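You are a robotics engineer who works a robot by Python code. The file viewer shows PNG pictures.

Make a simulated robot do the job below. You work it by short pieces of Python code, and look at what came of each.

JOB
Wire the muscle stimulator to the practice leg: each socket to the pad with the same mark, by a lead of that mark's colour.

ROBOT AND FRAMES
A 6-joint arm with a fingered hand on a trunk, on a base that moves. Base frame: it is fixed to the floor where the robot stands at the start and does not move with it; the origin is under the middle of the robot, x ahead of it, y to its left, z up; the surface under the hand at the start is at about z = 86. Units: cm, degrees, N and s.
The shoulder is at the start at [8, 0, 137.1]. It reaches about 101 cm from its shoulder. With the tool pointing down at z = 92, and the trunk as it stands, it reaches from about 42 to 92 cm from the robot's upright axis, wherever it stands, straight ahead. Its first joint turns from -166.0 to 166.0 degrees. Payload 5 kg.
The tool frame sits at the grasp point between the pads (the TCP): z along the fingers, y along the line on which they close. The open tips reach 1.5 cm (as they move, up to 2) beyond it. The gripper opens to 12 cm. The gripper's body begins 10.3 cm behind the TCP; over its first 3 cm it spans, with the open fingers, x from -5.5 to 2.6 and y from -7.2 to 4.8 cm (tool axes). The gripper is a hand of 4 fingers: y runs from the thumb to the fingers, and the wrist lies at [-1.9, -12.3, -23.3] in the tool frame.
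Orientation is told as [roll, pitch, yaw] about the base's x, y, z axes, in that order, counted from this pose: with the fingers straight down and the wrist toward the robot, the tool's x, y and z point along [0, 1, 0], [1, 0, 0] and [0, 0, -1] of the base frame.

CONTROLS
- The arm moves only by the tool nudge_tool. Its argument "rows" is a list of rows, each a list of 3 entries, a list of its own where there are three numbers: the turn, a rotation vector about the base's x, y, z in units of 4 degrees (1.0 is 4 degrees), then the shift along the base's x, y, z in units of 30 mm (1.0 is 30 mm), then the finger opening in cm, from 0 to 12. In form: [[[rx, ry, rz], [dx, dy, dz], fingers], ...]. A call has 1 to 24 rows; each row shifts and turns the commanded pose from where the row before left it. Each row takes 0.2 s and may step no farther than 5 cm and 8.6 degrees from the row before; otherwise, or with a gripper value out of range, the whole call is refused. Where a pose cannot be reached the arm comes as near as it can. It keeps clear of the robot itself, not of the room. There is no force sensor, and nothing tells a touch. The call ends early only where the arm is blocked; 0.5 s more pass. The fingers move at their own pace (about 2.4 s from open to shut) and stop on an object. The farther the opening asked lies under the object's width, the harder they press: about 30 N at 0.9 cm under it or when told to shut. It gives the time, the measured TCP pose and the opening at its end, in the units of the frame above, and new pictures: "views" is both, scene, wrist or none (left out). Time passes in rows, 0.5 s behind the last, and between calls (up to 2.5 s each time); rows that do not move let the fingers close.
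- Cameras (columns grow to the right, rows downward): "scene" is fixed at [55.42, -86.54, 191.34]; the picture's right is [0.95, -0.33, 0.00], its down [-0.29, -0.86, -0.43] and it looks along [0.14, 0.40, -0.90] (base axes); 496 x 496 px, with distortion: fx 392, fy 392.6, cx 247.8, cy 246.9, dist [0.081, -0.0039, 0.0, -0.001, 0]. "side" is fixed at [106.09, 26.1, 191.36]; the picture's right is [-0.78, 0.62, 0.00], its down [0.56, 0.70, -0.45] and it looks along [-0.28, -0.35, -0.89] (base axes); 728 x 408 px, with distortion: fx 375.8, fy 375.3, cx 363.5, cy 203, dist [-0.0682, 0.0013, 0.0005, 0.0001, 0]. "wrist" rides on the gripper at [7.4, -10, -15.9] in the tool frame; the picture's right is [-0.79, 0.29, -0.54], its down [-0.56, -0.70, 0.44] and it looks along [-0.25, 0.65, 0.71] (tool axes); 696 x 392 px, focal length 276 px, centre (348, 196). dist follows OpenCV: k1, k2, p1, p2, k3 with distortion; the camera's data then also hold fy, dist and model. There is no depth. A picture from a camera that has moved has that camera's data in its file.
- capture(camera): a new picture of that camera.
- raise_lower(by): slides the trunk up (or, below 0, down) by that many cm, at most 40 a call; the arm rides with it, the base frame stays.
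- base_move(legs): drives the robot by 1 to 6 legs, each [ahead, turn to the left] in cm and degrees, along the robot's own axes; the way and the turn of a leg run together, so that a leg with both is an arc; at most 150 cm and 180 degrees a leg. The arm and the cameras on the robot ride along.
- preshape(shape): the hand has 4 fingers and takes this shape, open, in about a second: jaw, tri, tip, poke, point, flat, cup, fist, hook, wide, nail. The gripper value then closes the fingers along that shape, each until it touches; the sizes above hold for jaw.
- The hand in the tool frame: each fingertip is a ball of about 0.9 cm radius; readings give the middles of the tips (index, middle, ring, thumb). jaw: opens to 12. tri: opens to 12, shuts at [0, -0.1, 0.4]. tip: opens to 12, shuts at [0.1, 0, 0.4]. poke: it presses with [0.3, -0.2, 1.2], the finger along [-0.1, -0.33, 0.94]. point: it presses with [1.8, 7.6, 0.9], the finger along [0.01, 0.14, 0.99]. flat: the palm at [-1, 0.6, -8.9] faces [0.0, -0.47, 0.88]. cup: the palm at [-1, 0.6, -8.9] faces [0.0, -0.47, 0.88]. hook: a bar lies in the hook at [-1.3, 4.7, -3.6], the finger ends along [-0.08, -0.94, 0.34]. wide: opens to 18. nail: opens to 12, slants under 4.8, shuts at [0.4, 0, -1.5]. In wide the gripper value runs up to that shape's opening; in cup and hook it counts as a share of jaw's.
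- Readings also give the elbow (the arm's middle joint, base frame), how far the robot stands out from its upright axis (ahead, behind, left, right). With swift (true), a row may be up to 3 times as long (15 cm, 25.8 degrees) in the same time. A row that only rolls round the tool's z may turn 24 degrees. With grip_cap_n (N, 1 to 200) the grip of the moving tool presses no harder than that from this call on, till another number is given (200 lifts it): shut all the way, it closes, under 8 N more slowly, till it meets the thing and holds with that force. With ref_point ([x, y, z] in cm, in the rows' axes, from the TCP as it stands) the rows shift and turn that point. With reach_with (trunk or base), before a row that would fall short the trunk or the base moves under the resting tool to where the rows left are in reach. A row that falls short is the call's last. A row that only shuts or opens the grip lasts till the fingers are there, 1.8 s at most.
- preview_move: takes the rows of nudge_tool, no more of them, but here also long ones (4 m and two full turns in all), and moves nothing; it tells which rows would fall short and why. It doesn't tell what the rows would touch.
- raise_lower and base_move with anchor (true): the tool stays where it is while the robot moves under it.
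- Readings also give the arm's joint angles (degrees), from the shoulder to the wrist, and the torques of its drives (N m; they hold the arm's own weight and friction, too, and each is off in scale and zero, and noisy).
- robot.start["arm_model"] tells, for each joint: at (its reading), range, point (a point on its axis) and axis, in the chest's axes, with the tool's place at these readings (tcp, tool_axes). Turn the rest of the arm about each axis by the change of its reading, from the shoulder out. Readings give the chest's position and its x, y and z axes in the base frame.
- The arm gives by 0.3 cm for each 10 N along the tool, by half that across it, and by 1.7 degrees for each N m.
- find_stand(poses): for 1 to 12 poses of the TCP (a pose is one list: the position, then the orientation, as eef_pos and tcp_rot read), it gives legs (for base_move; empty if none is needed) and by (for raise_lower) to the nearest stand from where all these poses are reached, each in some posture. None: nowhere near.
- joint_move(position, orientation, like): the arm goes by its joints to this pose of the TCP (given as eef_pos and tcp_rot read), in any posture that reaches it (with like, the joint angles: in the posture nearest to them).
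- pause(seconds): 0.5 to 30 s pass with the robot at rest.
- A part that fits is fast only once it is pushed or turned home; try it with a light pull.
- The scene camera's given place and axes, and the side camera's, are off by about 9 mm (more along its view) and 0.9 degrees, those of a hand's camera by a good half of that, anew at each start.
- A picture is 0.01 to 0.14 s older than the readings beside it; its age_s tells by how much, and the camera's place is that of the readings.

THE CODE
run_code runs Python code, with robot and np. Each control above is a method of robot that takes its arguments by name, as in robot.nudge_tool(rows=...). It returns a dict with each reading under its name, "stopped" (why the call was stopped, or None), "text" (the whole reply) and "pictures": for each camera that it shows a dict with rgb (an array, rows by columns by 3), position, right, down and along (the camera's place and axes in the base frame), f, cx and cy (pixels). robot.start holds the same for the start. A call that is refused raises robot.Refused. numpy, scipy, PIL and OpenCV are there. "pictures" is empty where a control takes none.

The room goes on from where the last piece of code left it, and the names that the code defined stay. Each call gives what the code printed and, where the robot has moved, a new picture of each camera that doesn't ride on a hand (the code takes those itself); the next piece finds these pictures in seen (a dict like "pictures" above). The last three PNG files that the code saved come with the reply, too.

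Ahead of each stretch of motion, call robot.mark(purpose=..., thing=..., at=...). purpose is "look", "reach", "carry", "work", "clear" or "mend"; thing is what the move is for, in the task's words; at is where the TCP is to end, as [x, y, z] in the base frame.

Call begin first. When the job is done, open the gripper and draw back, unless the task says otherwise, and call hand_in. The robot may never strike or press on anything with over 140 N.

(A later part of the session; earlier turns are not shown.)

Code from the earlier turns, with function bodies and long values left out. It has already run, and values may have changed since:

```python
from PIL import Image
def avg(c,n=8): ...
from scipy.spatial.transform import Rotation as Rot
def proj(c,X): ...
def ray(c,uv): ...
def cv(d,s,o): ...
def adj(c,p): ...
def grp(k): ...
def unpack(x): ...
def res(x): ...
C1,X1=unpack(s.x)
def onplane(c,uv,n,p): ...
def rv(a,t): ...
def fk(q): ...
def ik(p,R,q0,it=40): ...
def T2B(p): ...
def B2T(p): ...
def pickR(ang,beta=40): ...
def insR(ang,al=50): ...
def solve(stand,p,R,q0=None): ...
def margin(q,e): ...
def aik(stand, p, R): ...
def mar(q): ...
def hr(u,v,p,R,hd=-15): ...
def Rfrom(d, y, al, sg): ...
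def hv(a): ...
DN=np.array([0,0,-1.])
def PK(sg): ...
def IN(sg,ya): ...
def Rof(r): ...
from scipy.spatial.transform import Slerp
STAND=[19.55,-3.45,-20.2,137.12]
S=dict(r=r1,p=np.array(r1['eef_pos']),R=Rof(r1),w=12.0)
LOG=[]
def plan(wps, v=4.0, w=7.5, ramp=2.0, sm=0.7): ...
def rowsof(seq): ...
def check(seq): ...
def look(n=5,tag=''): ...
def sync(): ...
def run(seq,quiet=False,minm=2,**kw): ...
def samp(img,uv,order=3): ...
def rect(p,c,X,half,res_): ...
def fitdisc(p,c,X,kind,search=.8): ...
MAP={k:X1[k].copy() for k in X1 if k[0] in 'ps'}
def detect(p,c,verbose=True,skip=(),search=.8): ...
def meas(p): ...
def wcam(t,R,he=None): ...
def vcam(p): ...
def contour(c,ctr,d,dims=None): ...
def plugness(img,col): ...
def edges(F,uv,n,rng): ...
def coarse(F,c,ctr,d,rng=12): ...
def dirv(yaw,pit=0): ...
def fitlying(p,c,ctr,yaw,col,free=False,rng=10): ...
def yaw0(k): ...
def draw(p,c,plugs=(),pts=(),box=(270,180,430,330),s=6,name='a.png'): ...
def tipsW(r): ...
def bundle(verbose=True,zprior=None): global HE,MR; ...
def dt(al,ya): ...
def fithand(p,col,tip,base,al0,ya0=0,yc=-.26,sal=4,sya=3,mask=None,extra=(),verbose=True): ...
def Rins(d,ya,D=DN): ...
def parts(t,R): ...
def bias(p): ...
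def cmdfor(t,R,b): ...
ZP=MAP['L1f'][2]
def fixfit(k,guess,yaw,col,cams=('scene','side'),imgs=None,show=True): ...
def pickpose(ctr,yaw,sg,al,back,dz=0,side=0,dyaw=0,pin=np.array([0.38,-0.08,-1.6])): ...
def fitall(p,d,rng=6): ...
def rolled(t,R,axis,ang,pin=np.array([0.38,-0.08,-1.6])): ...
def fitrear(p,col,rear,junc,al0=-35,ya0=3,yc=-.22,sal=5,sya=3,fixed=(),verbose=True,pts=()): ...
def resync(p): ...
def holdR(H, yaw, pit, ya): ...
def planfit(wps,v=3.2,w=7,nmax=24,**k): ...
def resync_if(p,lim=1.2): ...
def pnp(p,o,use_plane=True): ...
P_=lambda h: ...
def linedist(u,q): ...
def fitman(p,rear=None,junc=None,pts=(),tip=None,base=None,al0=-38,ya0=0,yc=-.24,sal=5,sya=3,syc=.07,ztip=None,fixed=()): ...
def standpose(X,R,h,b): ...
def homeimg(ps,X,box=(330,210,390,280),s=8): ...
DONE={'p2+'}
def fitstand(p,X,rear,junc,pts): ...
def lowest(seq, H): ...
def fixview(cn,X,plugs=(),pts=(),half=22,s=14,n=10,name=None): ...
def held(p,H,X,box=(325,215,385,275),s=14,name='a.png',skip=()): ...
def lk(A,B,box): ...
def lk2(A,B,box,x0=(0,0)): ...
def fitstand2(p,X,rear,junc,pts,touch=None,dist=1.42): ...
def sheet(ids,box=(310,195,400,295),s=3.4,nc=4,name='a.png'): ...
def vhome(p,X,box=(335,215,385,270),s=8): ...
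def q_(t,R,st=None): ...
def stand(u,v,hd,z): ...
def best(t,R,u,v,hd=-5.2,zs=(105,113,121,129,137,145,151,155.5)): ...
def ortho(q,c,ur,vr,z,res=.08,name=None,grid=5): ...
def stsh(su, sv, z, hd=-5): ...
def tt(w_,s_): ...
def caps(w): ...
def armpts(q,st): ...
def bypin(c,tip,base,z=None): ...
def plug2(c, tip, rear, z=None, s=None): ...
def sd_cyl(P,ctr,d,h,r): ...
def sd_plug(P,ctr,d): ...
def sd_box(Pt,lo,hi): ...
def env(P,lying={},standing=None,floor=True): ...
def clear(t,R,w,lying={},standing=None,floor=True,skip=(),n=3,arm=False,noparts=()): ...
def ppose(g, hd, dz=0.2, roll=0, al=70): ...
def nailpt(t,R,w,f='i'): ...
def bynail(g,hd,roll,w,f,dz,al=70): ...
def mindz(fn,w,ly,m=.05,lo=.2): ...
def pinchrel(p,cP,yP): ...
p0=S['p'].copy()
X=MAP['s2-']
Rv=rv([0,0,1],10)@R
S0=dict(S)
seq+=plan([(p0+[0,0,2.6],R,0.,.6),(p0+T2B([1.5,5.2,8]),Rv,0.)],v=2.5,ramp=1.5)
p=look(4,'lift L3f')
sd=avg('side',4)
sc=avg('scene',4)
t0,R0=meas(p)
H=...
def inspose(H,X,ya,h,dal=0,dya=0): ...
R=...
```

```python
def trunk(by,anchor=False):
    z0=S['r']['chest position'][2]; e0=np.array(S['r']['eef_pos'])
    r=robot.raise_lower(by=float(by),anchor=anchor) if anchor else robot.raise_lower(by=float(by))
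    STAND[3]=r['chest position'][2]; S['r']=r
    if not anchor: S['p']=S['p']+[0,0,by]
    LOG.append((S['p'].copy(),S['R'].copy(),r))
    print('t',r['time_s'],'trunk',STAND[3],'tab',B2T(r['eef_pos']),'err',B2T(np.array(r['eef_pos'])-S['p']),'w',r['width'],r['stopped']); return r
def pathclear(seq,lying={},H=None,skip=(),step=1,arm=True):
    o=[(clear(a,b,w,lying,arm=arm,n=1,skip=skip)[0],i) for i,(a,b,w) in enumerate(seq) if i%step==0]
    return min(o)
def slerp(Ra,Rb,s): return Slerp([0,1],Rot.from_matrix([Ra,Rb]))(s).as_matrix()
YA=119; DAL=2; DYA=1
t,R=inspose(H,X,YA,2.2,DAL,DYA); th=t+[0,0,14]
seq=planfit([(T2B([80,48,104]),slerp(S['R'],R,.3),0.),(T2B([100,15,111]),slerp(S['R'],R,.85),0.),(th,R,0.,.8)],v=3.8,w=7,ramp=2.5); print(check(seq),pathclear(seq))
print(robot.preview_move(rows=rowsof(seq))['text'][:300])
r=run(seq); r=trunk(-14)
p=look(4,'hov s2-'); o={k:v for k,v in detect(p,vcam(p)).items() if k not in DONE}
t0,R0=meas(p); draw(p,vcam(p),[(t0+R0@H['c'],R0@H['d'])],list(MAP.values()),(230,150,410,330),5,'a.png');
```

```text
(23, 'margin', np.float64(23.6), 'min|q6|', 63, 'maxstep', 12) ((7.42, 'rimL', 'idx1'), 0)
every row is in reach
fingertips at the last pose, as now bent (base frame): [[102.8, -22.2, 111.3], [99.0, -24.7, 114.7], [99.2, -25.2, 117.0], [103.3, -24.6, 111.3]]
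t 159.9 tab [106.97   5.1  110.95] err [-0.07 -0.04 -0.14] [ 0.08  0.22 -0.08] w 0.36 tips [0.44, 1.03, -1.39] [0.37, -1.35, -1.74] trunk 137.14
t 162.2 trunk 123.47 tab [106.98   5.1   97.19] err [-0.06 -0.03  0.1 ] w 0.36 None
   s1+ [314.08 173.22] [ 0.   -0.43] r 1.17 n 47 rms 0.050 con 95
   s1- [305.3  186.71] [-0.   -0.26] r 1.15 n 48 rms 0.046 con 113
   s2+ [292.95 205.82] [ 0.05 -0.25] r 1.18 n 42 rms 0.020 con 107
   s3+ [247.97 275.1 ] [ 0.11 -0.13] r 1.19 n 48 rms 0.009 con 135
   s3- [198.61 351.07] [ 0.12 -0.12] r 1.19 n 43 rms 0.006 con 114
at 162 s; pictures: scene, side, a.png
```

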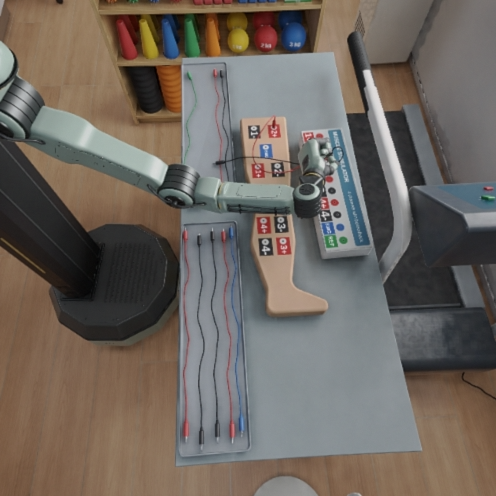

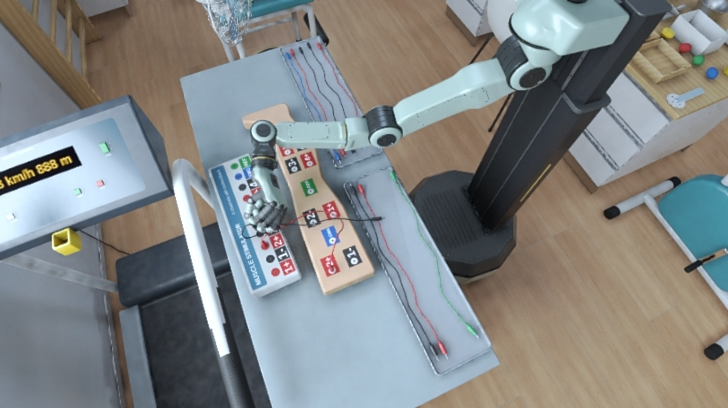

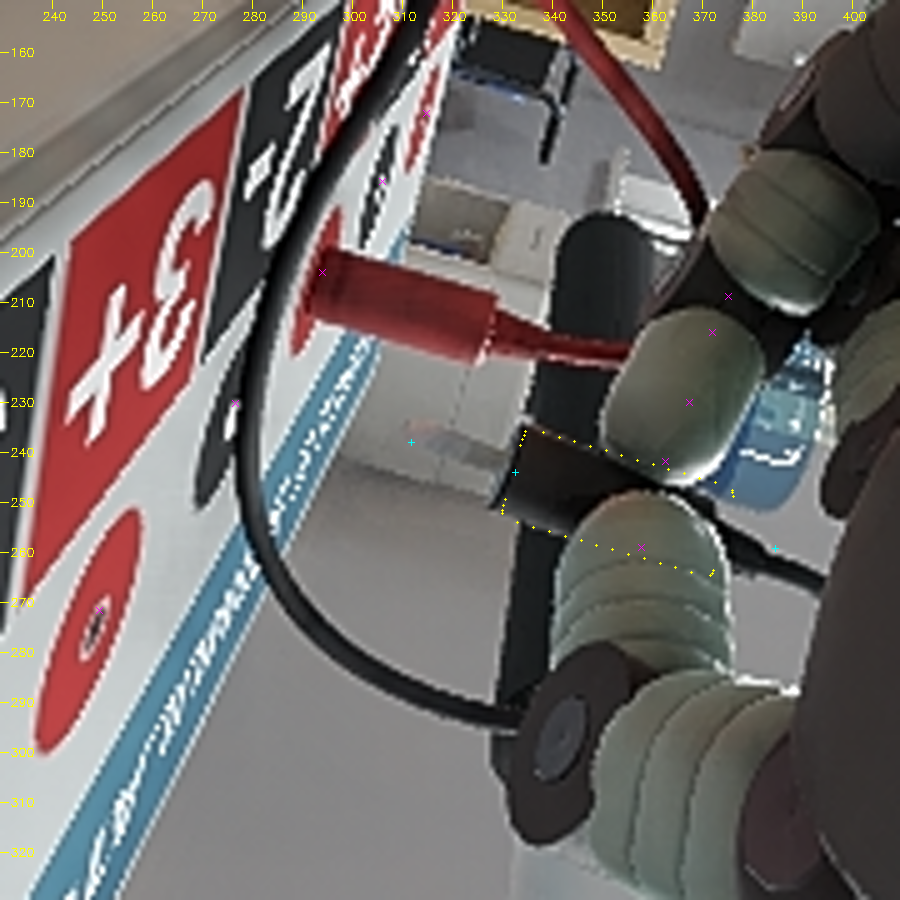

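```python
p=look(10,'hov s2- b'); o={k:v for k,v in detect(p,vcam(p),False).items() if k in('s3+','s3-','s1-','s1+')}; pnp(p,o)
def enh(p,box,s,name='a.png',gam=.7,plugs=(),pts=()):
    q=dict(p); x0,y0,x1,y1=box; a=p['f32'][y0:y1,x0:x1]; lo,hi=np.percentile(a,[.5,99]); q['rgb']=(255*np.clip((p['f32']-lo)/(hi-lo),0,1)**gam).astype(np.uint8)
    return draw(q,vcam(p),plugs,pts,box,s,name)
enh(p,(300,220,400,280),10)
Image.fromarray(np.hstack([fixview(cn,X,[],[X,MAP['s3+'],MAP['s2+']],half=30,s=9,n=12) for cn in('side','scene')])).save('b.png')
```

```text
pnp ['s1+', 's1-', 's3+', 's3-'] [-0.08  0.14  0.  ] res 1.3
at 162 s; pictures: a.png, b.png
```

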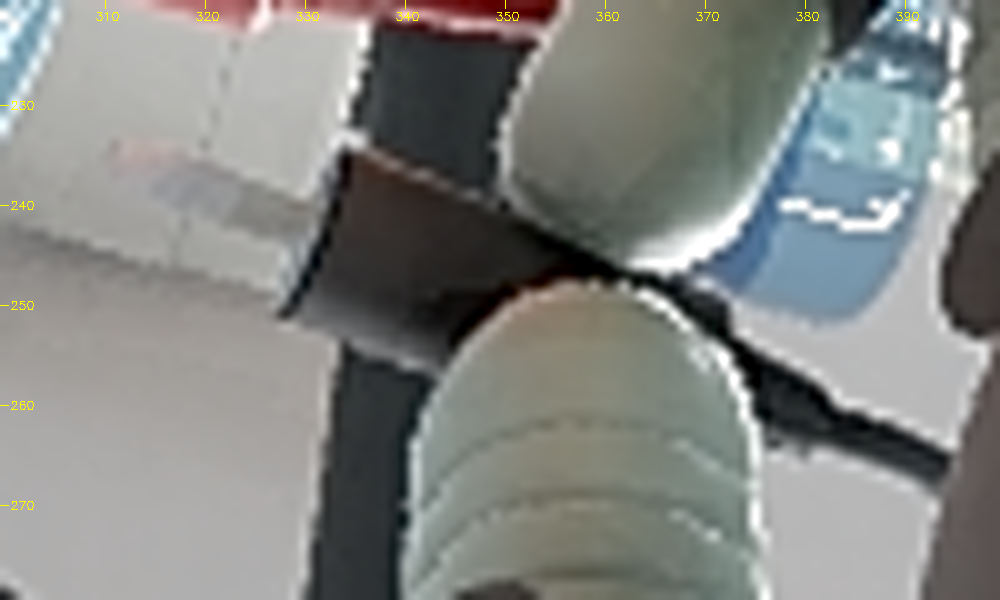

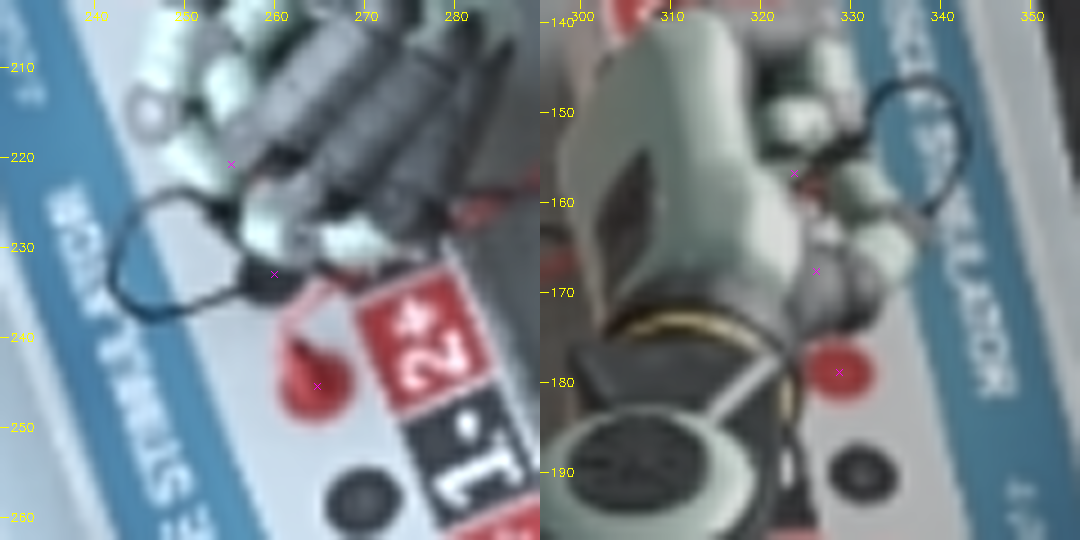

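```python
H=fitman(p,tip=(310.8,234.8),base=(331.0,242.6),junc=(381.5,262.0),pts=[(336,234.9),(347,239.2),(329,251.6),(342,256.6)],al0=72,ya0=-4,sal=2.5,sya=4,yc=-.25,syc=.06)
def polyd(uv,L):
    L=np.array(L,float); a=L[:-1]; b=L[1:]; o=[]
    for q in np.atleast_2d(uv):
        s=np.clip(((q-a)*(b-a)).sum(1)/((b-a)**2).sum(1),0,1); o.append(np.linalg.norm(a+(b-a)*s[:,None]-q,axis=1).min())
    return np.array(o)
c=vcam(p); SD=[(255,226.5),(252,225),(249,224),(245,225),(242,229),(242,235),(246,238),(250,237),(256,234.3),(262,232.8),(268,234)]; SCn=[(338,162),(341,158),(343,153),(341,148),(337,146),(333,148),(331.5,152.5),(328,154.5),(323,156)]
for w_ in[(333,293),(320,291.5),(305,286),(290,273),(281,255),(278.5,237),(280,215),(288,194),(300,173)]:
    ds=np.arange(12,32,.05); P=c['t']+np.outer(ds,ray(c,w_)[0]); e1=polyd(proj(C1['side'],P),SD); e2=polyd(proj(C1['scene'],P),SCn); e=e1+e2+100*(P[:,2]<X[2]+.1); i=e.argmin(); print(w_,B2T(P[i]-X),e1[i].round(1),e2[i].round(1))
sd=avg('side',6); sc=avg('scene',6); Image.fromarray(np.vstack([ortho(sc,C1['scene'],(60,116),(-15,30),89,.1),ortho(sd,C1['side'],(60,116),(-15,30),89,.1)]).reshape(2,-1,450,3).transpose(1,0,2,3).reshape(-1,900,3)).save('a.png')
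draw(p,c,[],[X],(150,0,450,330),3,'b.png');
```

```text
in hand [ 0.75 -0.3  -0.92 71.   -2.04] sd [0.04 0.06 0.1  2.4  1.46] tip [ 3.35 -0.4  -0.02] worst 0.8 pinch behind centre 0.53 off axis 0.46
(333, 293) [4.13 0.94 4.72] 0.1 0.0
(320, 291.5) [4.14 0.73 3.78] 0.0 0.4
(305, 286) [4.   0.71 2.65] 0.0 0.6
(290, 273) [3.26 0.7  1.4 ] 0.1 0.8
(281, 255) [1.73 0.29 0.59] 0.1 6.9
(278.5, 237) [0.36 0.16 0.21] 0.0 11.6
(280, 215) [-1.43 -0.29  0.11] 3.1 12.5
(288, 194) [-2.45  0.77  0.1 ] 2.3 11.0
(300, 173) [-3.33  2.76  0.21] 6.4 9.8
at 162 s; pictures: a.png, b.png
```

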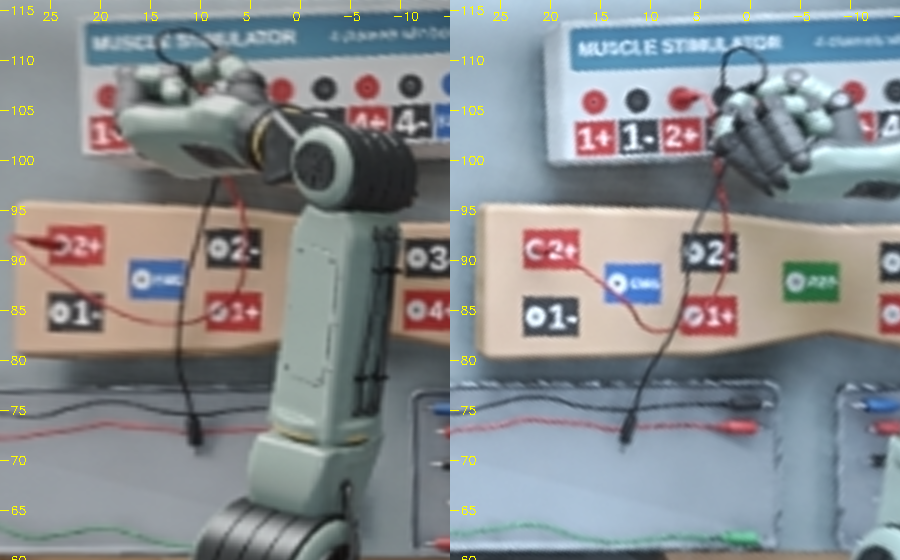

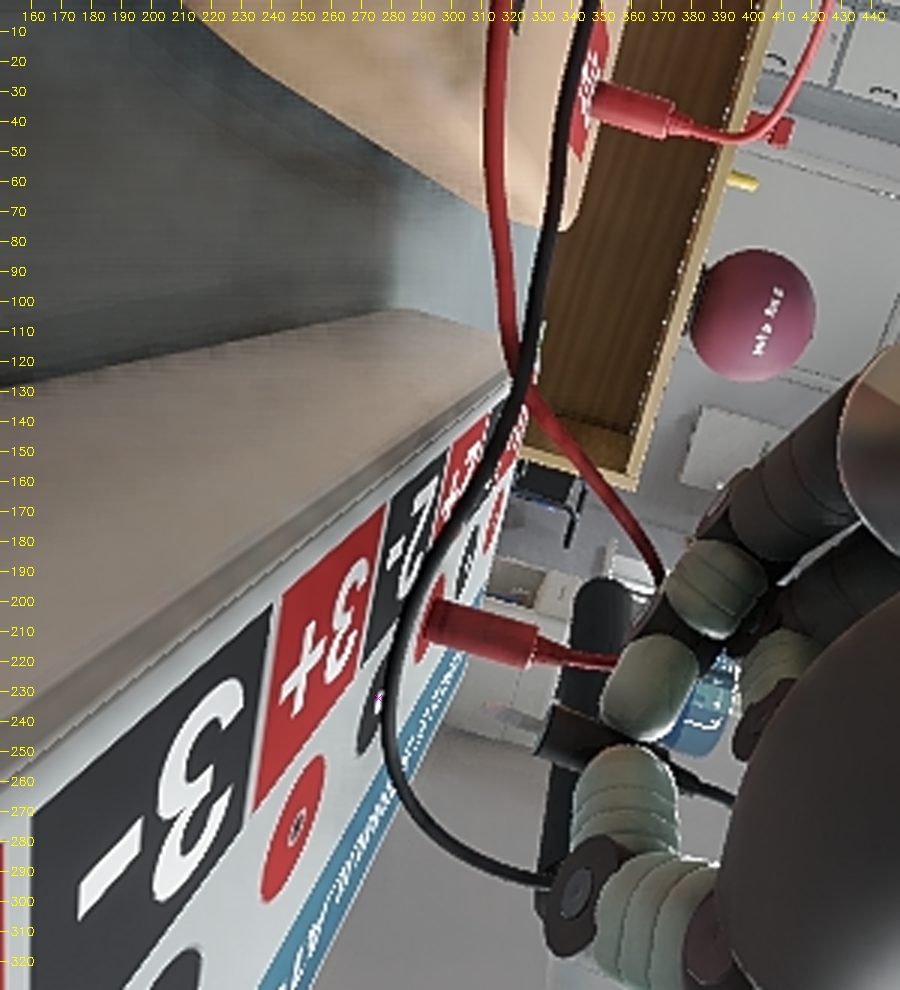

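```python
b=bias(p); print(B2T(b[0]))
def ip(du,dv,h,H_=None): 
    t,R=inspose(H if H_ is None else H_,X+T2B([du,dv,0]),YA,h,DAL,DYA); return cmdfor(t,R,b)+(0.,)
DAL=2; DYA=0
seq=[ip(0,.5,1.9),ip(0,.9,1.2),ip(0,.95,.5),ip(0,.9,.2),ip(0,.3,.17),ip(0,-.6,.17),ip(0,-1.4,.17),ip(0,-1.7,.2),ip(0,-1.2,.45),ip(0,-.4,.55),ip(0,0,.55)]
print(check(seq),pathclear(seq))
r=run(seq)
p=look(6,'raked'); o={k:v for k,v in detect(p,vcam(p),False).items() if k in('s3+','s3-','s1-','s1+')}; 
if o: pnp(p,o)
t0,R0=p.get('pose') or meas(p); print('tip-hole',B2T(t0+R0@H['tip']-X),r['joint torques'])
enh(p,(270,195,400,290),8,plugs=[(t0+R0@H['c'],R0@H['d'])],pts=[X]);
fixview('side',X,[],[X,MAP['s3+'],MAP['s2+']],half=30,s=9,n=8,name='b.png');
```

```text
[-0.21  0.15  0.08]
(11, 'margin', np.float64(16.6), 'min|q6|', 86, 'maxstep', 1) ((0.77, 's2+', 'idx1'), 3)
t 164.6 tab [107.02   4.64  95.52] err [-0.07 -0.14  0.03] [ 0.21  0.   -0.25] w 0.36 tips [0.58, 0.99, -1.4] [0.37, -1.35, -1.74] trunk 123.46
pnp ['s3+', 's3-'] [-0.14  0.24 -0.03] res 0.2
tip-hole [0.04 0.   0.45] [-0.02, 21.7, 1.15, 9.74, 2.62, 0.3, -0.03]
at 165 s; pictures: scene, side, a.png, b.png
```

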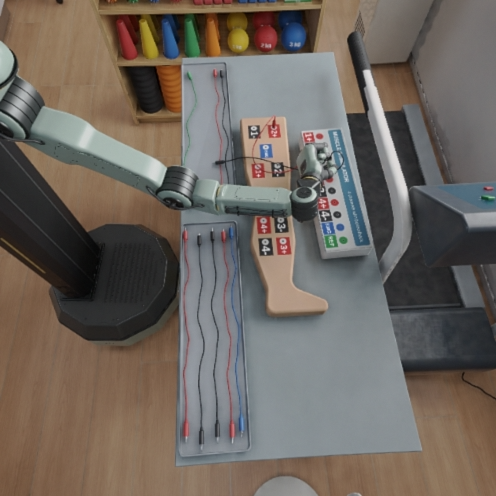

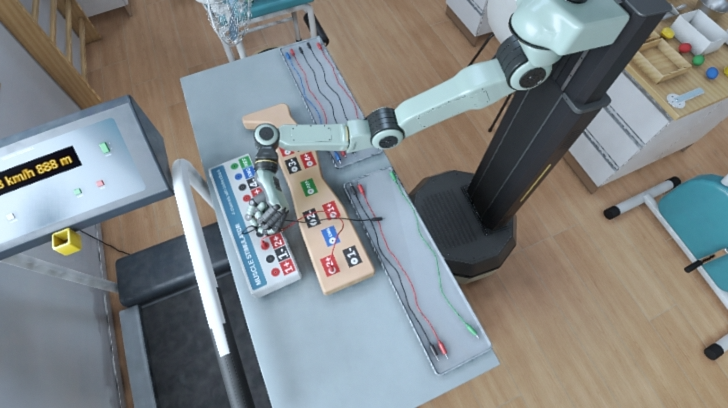

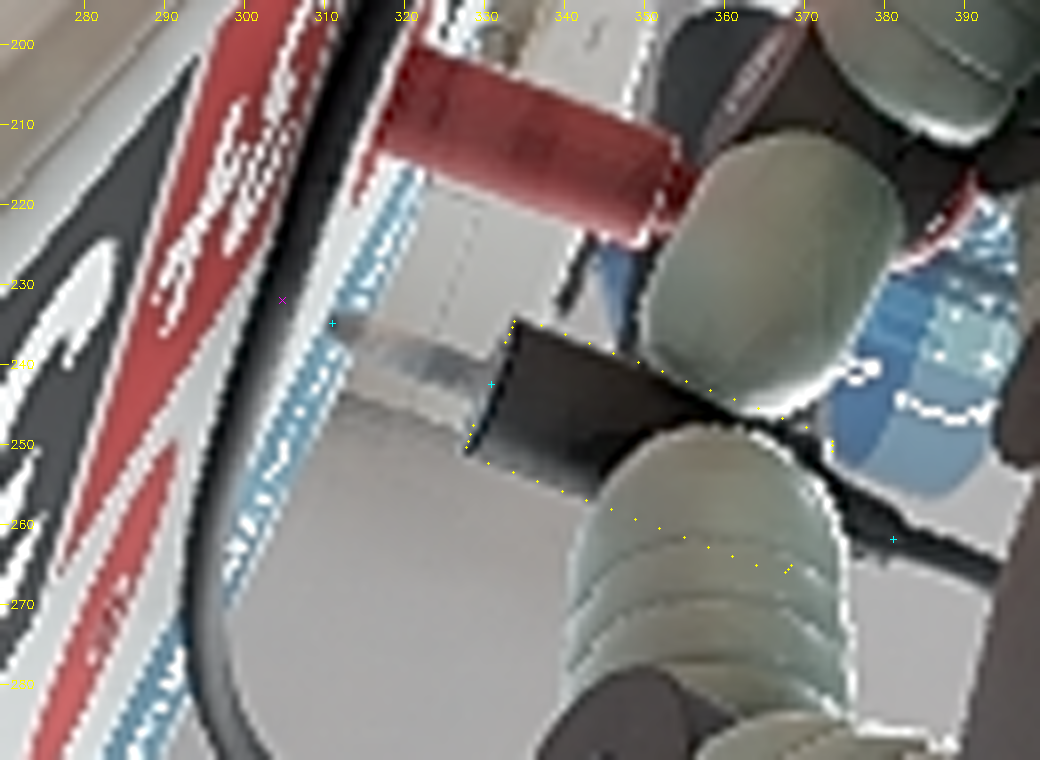

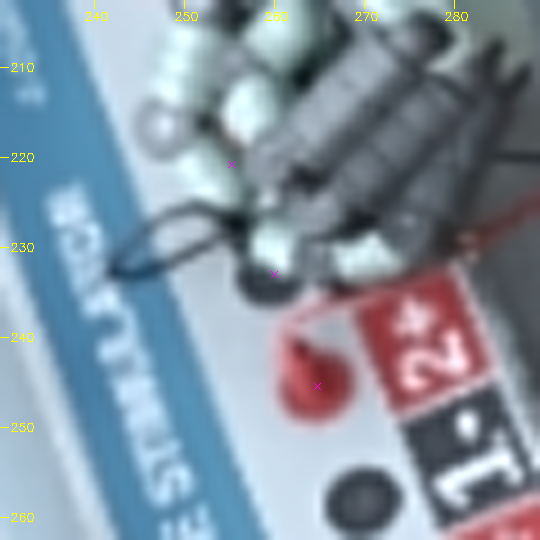

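```python
b=bias(p); pA=p
robot.mark(purpose='work',thing='black lead plug into socket 2-',at=[float(x) for x in inspose(H,X,YA,-1.38,DAL,DYA)[0]])
r=run([ip(0,0,.15),ip(0,0,-.15),ip(0,0,-.4)]); print(r['joint torques'])
p=look(4,'entered'); o={k:v for k,v in detect(p,vcam(p),False).items() if k in('s3+','s3-','s1-','s1+')}; 
if o: pnp(p,o)
t0,R0=p.get('pose') or meas(p); print('tip-hole',B2T(t0+R0@H['tip']-X))
print('front',lk2(pA['f32'],p['f32'],(333,236,342,250)),'rear',lk2(pA['f32'],p['f32'],(377,256,390,266)))
enh(p,(290,205,400,285),9,plugs=[(t0+R0@H['c'],R0@H['d'])],pts=[X]);
```

```text
t 165.6 tab [107.13   4.69  94.7 ] err [ 0.07 -0.1   0.06] [-0.12  0.13 -0.1 ] w 0.36 tips [0.58, 0.99, -1.4] [0.29, -1.32, -1.65] trunk 123.47
[0.55, 20.99, 0.98, 9.21, 1.86, 0.15, 0.06]
pnp ['s3+', 's3-'] [-0.13  0.26 -0.01] res 0.5
tip-hole [ 0.05  0.06 -0.33]
front [0.32 0.45] rear [0.66 0.3 ]
at 166 s; pictures: scene, side, a.png
```

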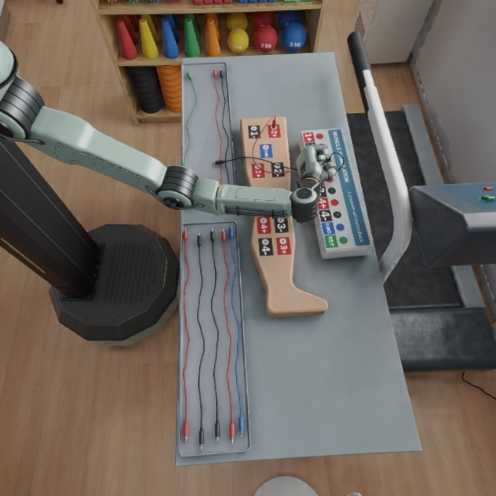

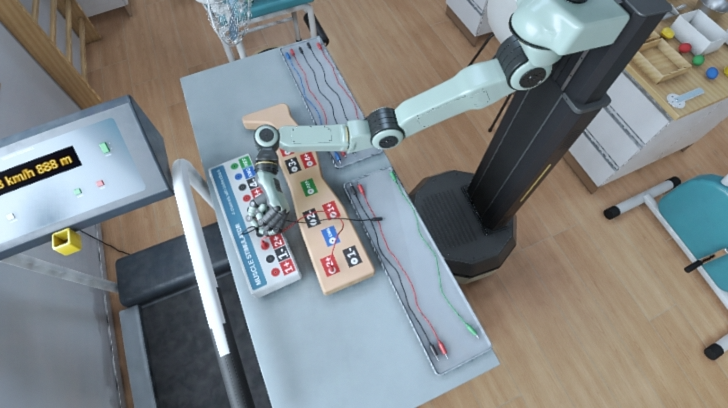

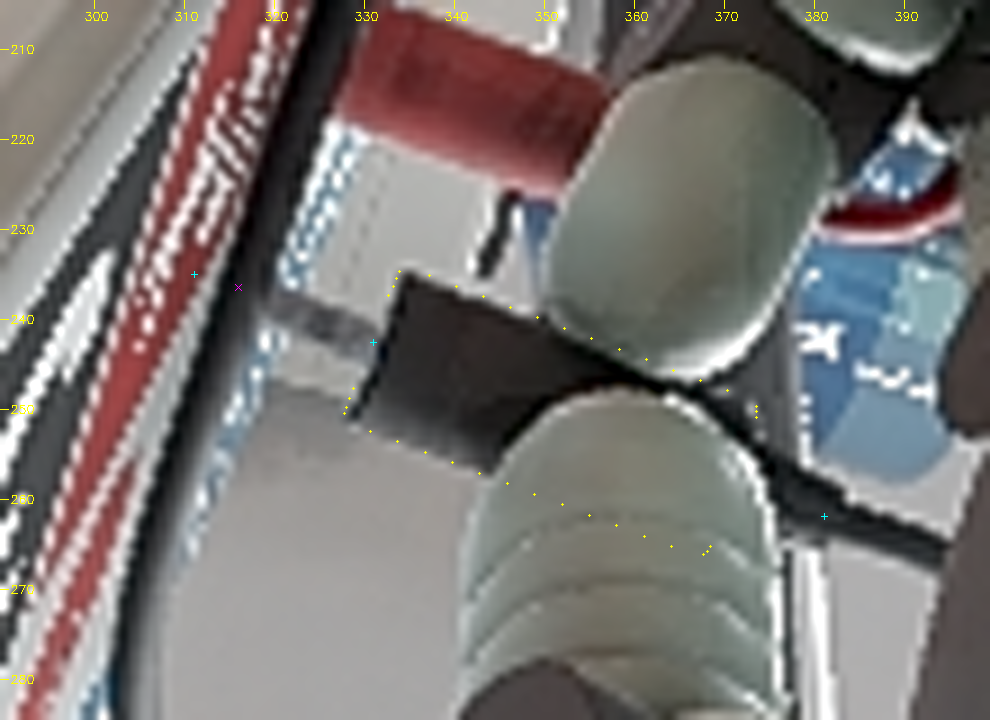

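```python
def fz(r,r0):
    q=np.array(r['joint angles'])[[0,1,3,4,5,6]]; T_,R_,ps,ax=fk(q); dT=(np.array(r['joint torques'])-r0['joint torques'])[[0,1,3,4,5,6]]
    J=np.array([np.cross(a,T_-x)/100 for a,x in zip(ax,ps)]); wt=np.array([1/.5,1/.7,1/.45,1/.4,1/.2,1/.15])
    F=np.linalg.lstsq(np.r_[J*wt[:,None],np.diag([1/3,1/3,1/30])],np.r_[-dT*wt,0,0,0],rcond=None)[0]
    return B2T(rv([0,0,1],STAND[2])@F).round(1)
rfree=pA['r']
def status(p,tag=''):
    o={k:v for k,v in detect(p,vcam(p),False).items() if k not in DONE and np.linalg.norm(MAP[k]-X)>1}
    t0,R0=meas(p); t0=t0+CORR; p['pose']=(t0,R0); print(tag,'tip-hole',B2T(t0+R0@H['tip']-X),'F',fz(p['r'],rfree),'w',p['r']['width'],'slip',lk2(pA['f32'],p['f32'],(334,238,342,250)))
    return t0,R0
CORR=p['pose'][0]-meas(p)[0]
r=run([ip(0,0,h) for h in(-.6,-.9,-1.25,-1.6,-1.9,-2.1)],grip_cap_n=20)
p=look(3,'pressed'); t0,R0=status(p)
enh(p,(300,210,400,285),9,plugs=[(X+[0,0,1.37],DN)],pts=[X]);
```

```text
t 167.1 tab [106.99   4.6   93.55] err [-0.07 -0.19  0.61] [-0.11 -0.09 -0.2 ] w 0.21 tips [0.54, 1.0, -1.29] [0.08, -1.28, -1.72] trunk 123.39
 tip-hole [-0.03 -0.09 -1.47] F [-1.4 -0.3 10.3] w 0.21 slip [2.11 1.4 ]
at 167 s; pictures: scene, side, a.png
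```

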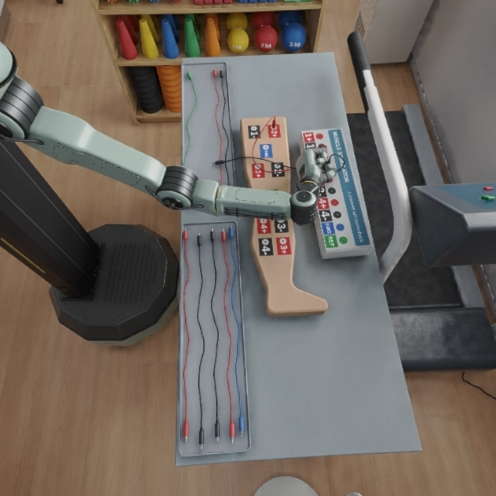

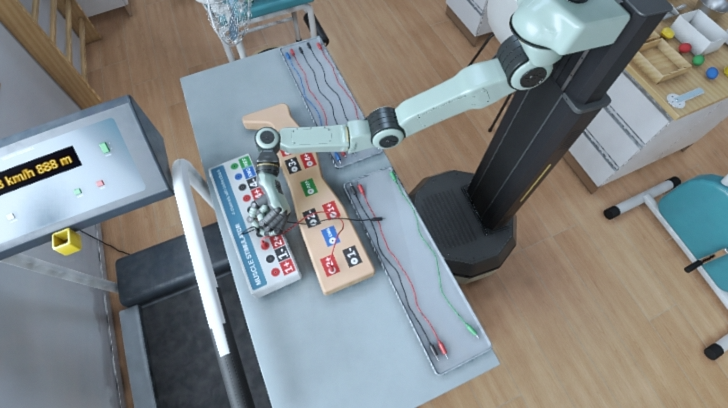

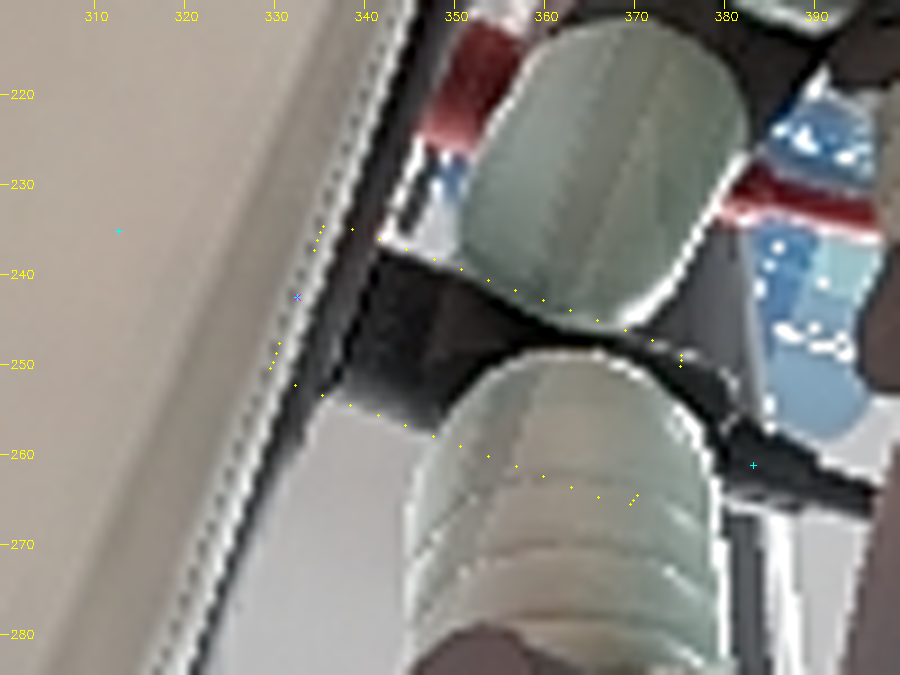

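```python
Image.fromarray(np.hstack([fixview(cn,X,[],[X,MAP['s3+'],MAP['s2+']],half=24,s=11,n=10) for cn in('side','scene')])).save('b.png')
p=look(6,'pressed b'); status(p); enh(p,(315,215,400,285),11,gam=.5,plugs=[(X+[0,0,1.37],DN)],pts=[X]);
```

```text
tip-hole [-0.03 -0.09 -1.47] F [-1.4 -0.3 10.3] w 0.21 slip [2.09 1.4 ]
at 167 s; pictures: b.png, a.png
```

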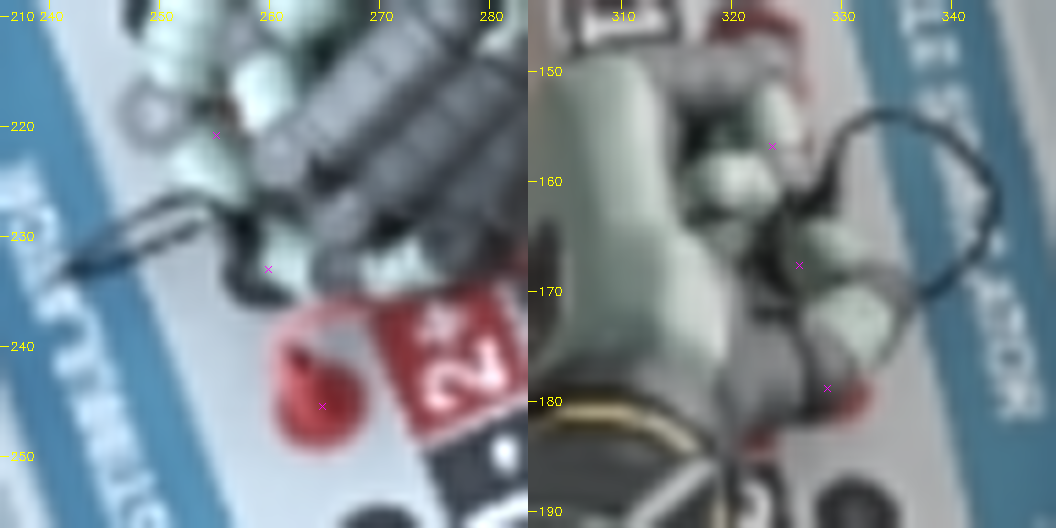

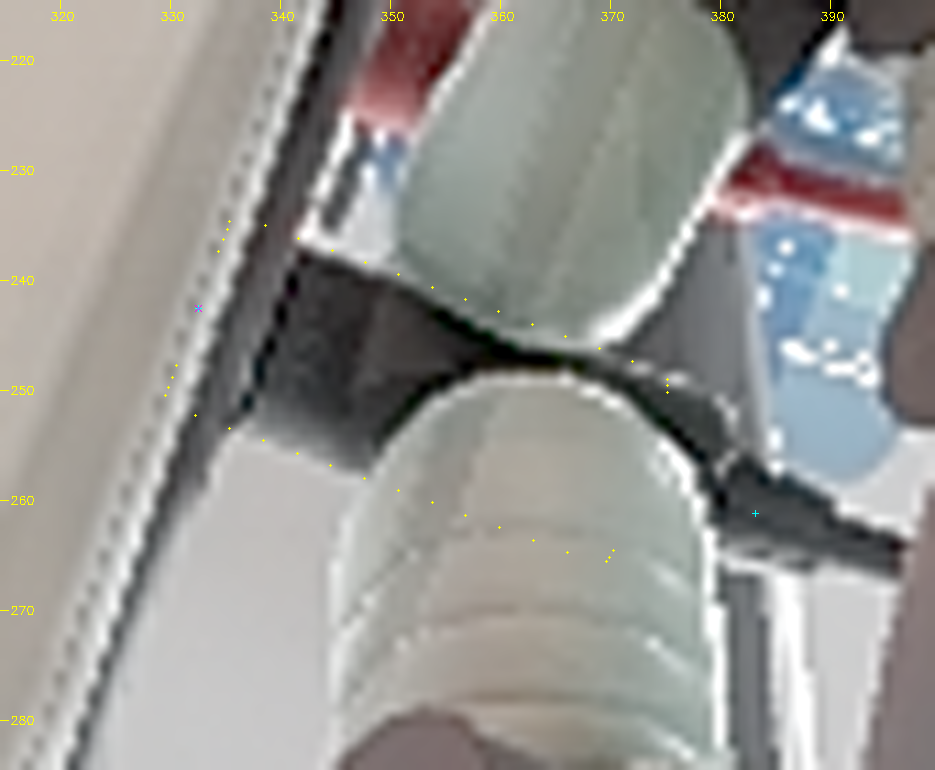

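```python
r=run([ip(0.05,0.05,h) for h in(-2.3,-2.6,-2.8)],grip_cap_n=26)
p=look(3,'pressed2'); t0,R0=status(p)
enh(p,(315,215,400,285),11,gam=.5,plugs=[(X+[0,0,1.37],DN)],pts=[X]);
```

```text
t 167.8 tab [106.96   4.72  93.06] err [-0.14 -0.11  0.82] [-0.11 -0.09 -0.3 ] w 0.18 tips [0.57, 1.01, -1.31] [0.08, -1.28, -1.72] trunk 123.35
 tip-hole [-0.04  0.02 -1.95] F [-1.8 -1.6 13.7] w 0.18 slip [15.91  0.15]
at 168 s; pictures: scene, side, a.png
```

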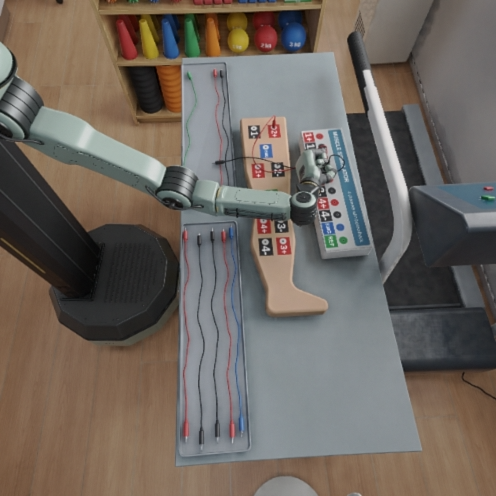

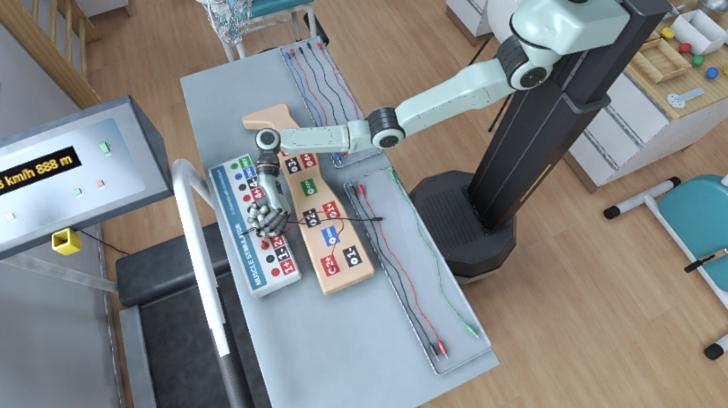

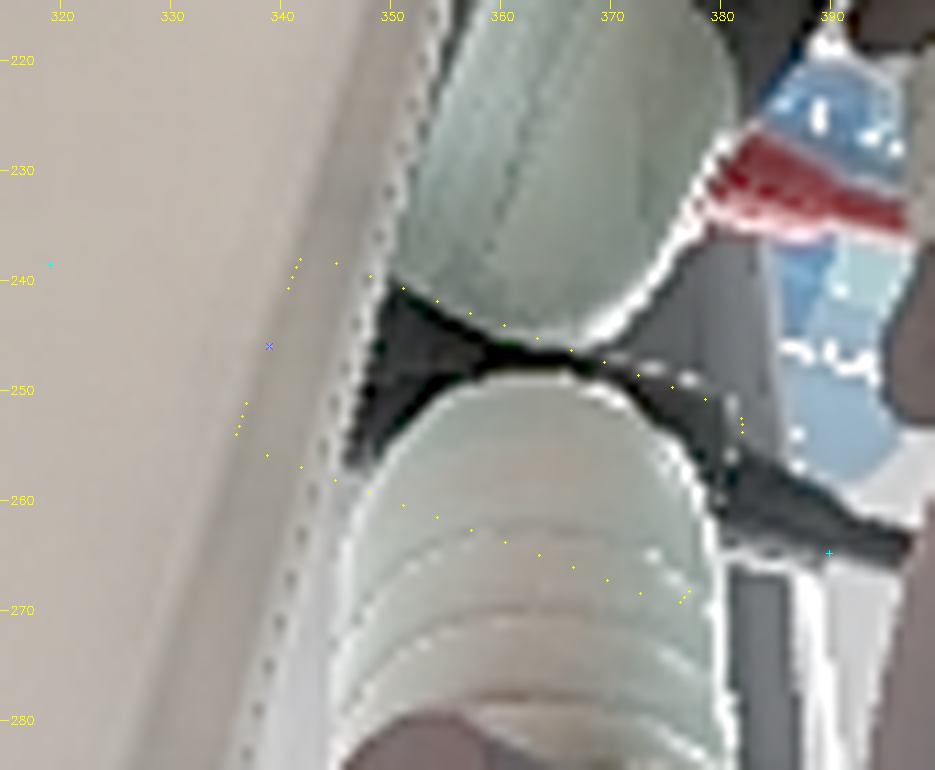

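```python
def pull_release(up=1.25,wopen=2.0,box=(335,220,400,280),s=8):
    global p
    p0=S['p'].copy(); R=S['R']; z0=S['r']['eef_pos'][2]; pH=p
    r=run([(p0+[0,0,up*.6],R,0.),(p0+[0,0,up],R,0.)]); F=fz(r,rfree); print('pull F',F,'rise %.2f'%(r['eef_pos'][2]-z0))
    pP=look(1,'pull')
    pn=p0+[0,0,up-.3]
    robot.mark(purpose='clear',thing='plug just pressed home',at=[float(x) for x in pn+[0,0,8]])
    r=run([(pn,R,wopen),(pn,R,wopen)]); p=look(3,'released')
    ims=[]
    for x in(pH,pP,p):
        t0,R0=meas(x); x['pose']=(t0+CORR,R0); ims.append(enh(x,box,s*.75,None,gam=.6,plugs=[(X+[0,0,1.37],DN)],pts=[X+[0,0,2.74]]))
    Image.fromarray(np.hstack(ims)).save('a.png')
pull_release()
```

```text
t 168.5 tab [106.94   4.66  93.15] err [-0.17 -0.18 -0.34] [-0.18  0.44 -0.09] w 0.17 tips [0.57, 1.01, -1.31] [0.19, -1.34, -1.69] trunk 123.42
pull F [-0.5 -0.9 -3.3] rise 0.09
t 169.4 tab [107.17   4.88  93.1 ] err [ 0.06  0.05 -0.09] [ 0.01  0.32 -0.09] w 2.22 tips [0.38, 2.02, -1.55] [0.25, -2.07, -1.66] trunk 123.45
at 169 s; pictures: scene, side, a.png
```

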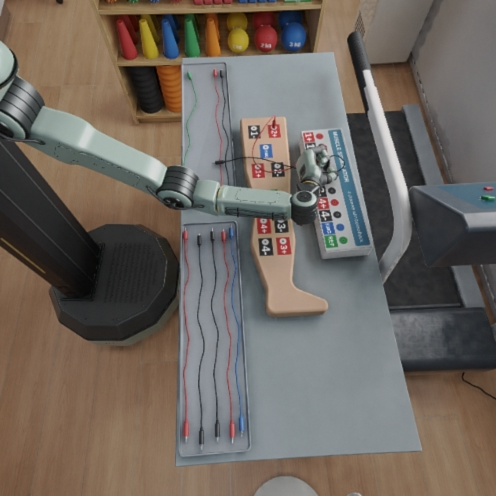

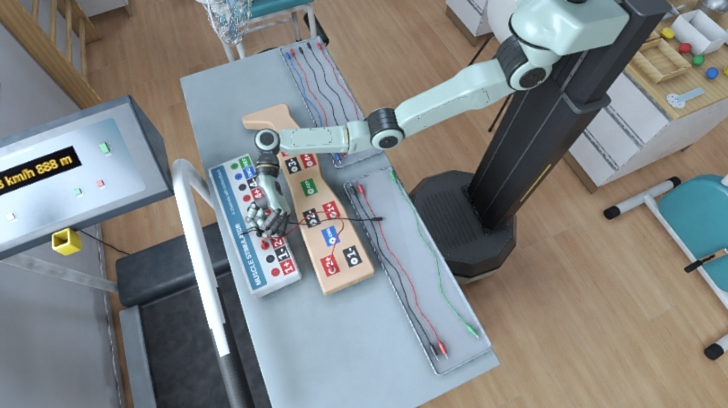

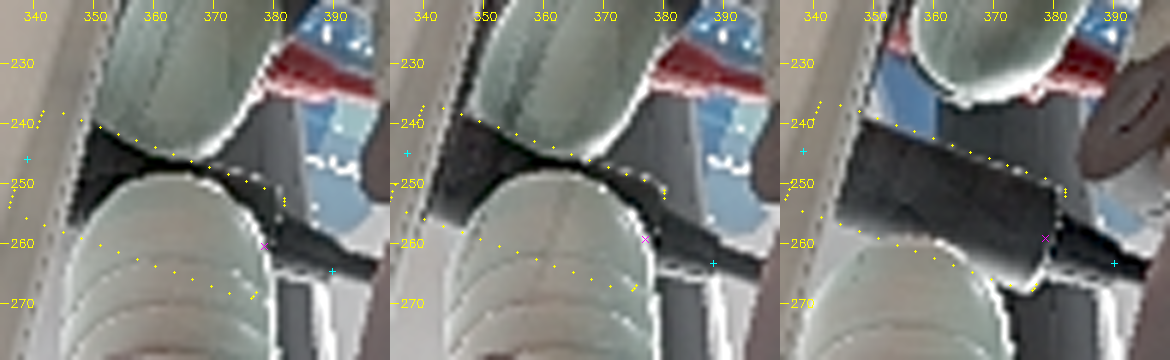

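```python
DONE.add('s2-')
sd=avg('side',10); sc=avg('scene',10); IM=dict(scene=sc,side=sd)
cN,yN=fixfit('L3n',T2B([73,11.2,ZP+.1]),172,'black',imgs=IM)
Image.fromarray(np.hstack([ortho(sc,C1['scene'],(64,88),(-5,22),ZP,.05),ortho(sd,C1['side'],(64,88),(-5,22),ZP,.05)])).save('a.png')
LY={'L2n':(T2B([72.8,.2,ZP]),-90),'L1n':(T2B([75.2,-.5,ZP]),-90),'L5n':(T2B([61.5,0,ZP]),-90)}
for z in(137,143,149,155):
    STAND[3]=z
    for hd in(140,155,170):
        t,R=ppose(cN-.5*dirv(yN),hd,.3); q=aik(STAND,t,R); print(z,hd,q.round(),round(mar(q)),clear(t,R,2,LY,floor=False,arm=True))
    for ya in(45,60,75):
        t,R=inspose(H,MAP['p2-'],ya,-1.8,2); q=aik(STAND,t,R); print('   ins',ya,None if q is None else q.round(),round(mar(q)),clear(t,R,.5,LY,arm=True))
STAND[3]=S['r']['chest position'][2]
```

```text
L3n scene [72.44 11.88] 185.3 0.86
L3n side [72.31 11.79] 162.0 1.11
137 140 [   1.   12.  101.   42. -101.  -37.] 14 [(0.16, 'rimL', 'ring'), (0.29, 'leg', 'palm'), (4.63, 'L2n', 'th2')]
137 155 [  -0.   17.   93.   44. -108.  -49.] 7 [(0.17, 'rimL', 'ring'), (0.22, 'leg', 'palm'), (3.98, 'L2n', 'th2')]
137 170 [  -2.   22.   85.   44. -114.  -60.] 1 [(0.18, 'rimL', 'ring'), (0.29, 'leg', 'palm'), (3.8, 'L2n', 'th2')]
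   ins 45 [-20.   6.  99. -35. -37. -41.] 48 [(0.57, 'leg', 'idx1'), (2.63, 'table', 'cam'), (5.16, 'rimL', 'cam')]
   ins 60 [-12.   3. 102.   5. -31. -80.] 45 [(0.57, 'leg', 'idx1'), (2.63, 'table', 'cam'), (3.95, 'L2n', 'cam')]
   ins 75 [  -3.    4.  101.   41.  -40. -116.] 46 [(0.57, 'leg', 'idx1'), (1.82, 'L2n', 'cam'), (2.63, 'table', 'cam')]
143 140 [  1.  10.  93.  41. -93. -43.] 22 [(0.16, 'rimL', 'ring'), (0.29, 'leg', 'palm'), (4.63, 'L2n', 'th2')]
143 155 [  -0.   16.   85.   42. -101.  -55.] 14 [(0.17, 'rimL', 'ring'), (0.22, 'leg', 'palm'), (3.98, 'L2n', 'th2')]
143 170 [  -2.   21.   76.   41. -107.  -67.] 8 [(0.18, 'rimL', 'ring'), (0.29, 'leg', 'palm'), (3.8, 'L2n', 'th2')]
   ins 45 [-20.   5.  90. -44. -29. -29.] 57 [(0.57, 'leg', 'idx1'), (2.63, 'table', 'cam'), (5.16, 'rimL', 'cam')]
   ins 60 [-12.   3.  93.   7. -21. -82.] 54 [(0.57, 'leg', 'idx1'), (2.63, 'table', 'cam'), (3.95, 'L2n', 'cam')]
   ins 75 [  -3.    4.   92.   51.  -33. -128.] 44 [(0.57, 'leg', 'idx1'), (1.82, 'L2n', 'cam'), (2.63, 'table', 'cam')]
149 140 [  1.  10.  83.  41. -86. -50.] 29 [(0.16, 'rimL', 'ring'), (0.29, 'leg', 'palm'), (4.63, 'L2n', 'th2')]
149 155 [ -0.  16.  74.  41. -93. -62.] 22 [(0.17, 'rimL', 'ring'), (0.22, 'leg', 'palm'), (3.98, 'L2n', 'th2')]
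149 170 [ -2.  22.  65.  40. -99. -74.] 16 [(0.18, 'rimL', 'ring'), (0.29, 'leg', 'palm'), (3.8, 'L2n', 'th2')]
   ins 45 [-20.   6.  79. -61. -23. -10.] 68 [(0.57, 'leg', 'idx1'), (2.63, 'table', 'cam'), (5.16, 'rimL', 'cam')]
   ins 60 [-12.   4.  82.  13. -11. -88.] 65 [(0.57, 'leg', 'idx1'), (2.63, 'table', 'cam'), (3.95, 'L2n', 'cam')]
   ins 75 [  -3.    5.   81.   65.  -28. -145.] 27 [(0.57, 'leg', 'idx1'), (1.82, 'L2n', 'cam'), (2.63, 'table', 'cam')]
155 140 [  1.  11.  70.  42. -78. -57.] 37 [(0.16, 'rimL', 'ring'), (0.29, 'leg', 'palm'), (4.63, 'L2n', 'th2')]
155 155 [ -0.  18.  61.  41. -85. -70.] 30 [(0.17, 'rimL', 'ring'), (0.22, 'leg', 'palm'), (3.98, 'L2n', 'th2')]
155 170 [ -2.  25.  50.  39. -90. -82.] 25 [(0.18, 'rimL', 'ring'), (0.29, 'leg', 'palm'), (3.8, 'L2n', 'th2')]
   ins 45 [-20.   9.  65. -90. -20.  20.] 63 [(0.57, 'leg', 'idx1'), (2.63, 'table', 'cam'), (5.16, 'rimL', 'cam')]
   ins 60 [ -12.    6.   68.   94.   -2. -170.] 2 [(0.57, 'leg', 'idx1'), (2.63, 'table', 'cam'), (3.95, 'L2n', 'cam')]
   ins 75 [  -3.    8.   67.   88.  -25. -170.] 2 [(0.57, 'leg', 'idx1'), (1.82, 'L2n', 'cam'), (2.63, 'table', 'cam')]
at 169 s; pictures: a.png
```

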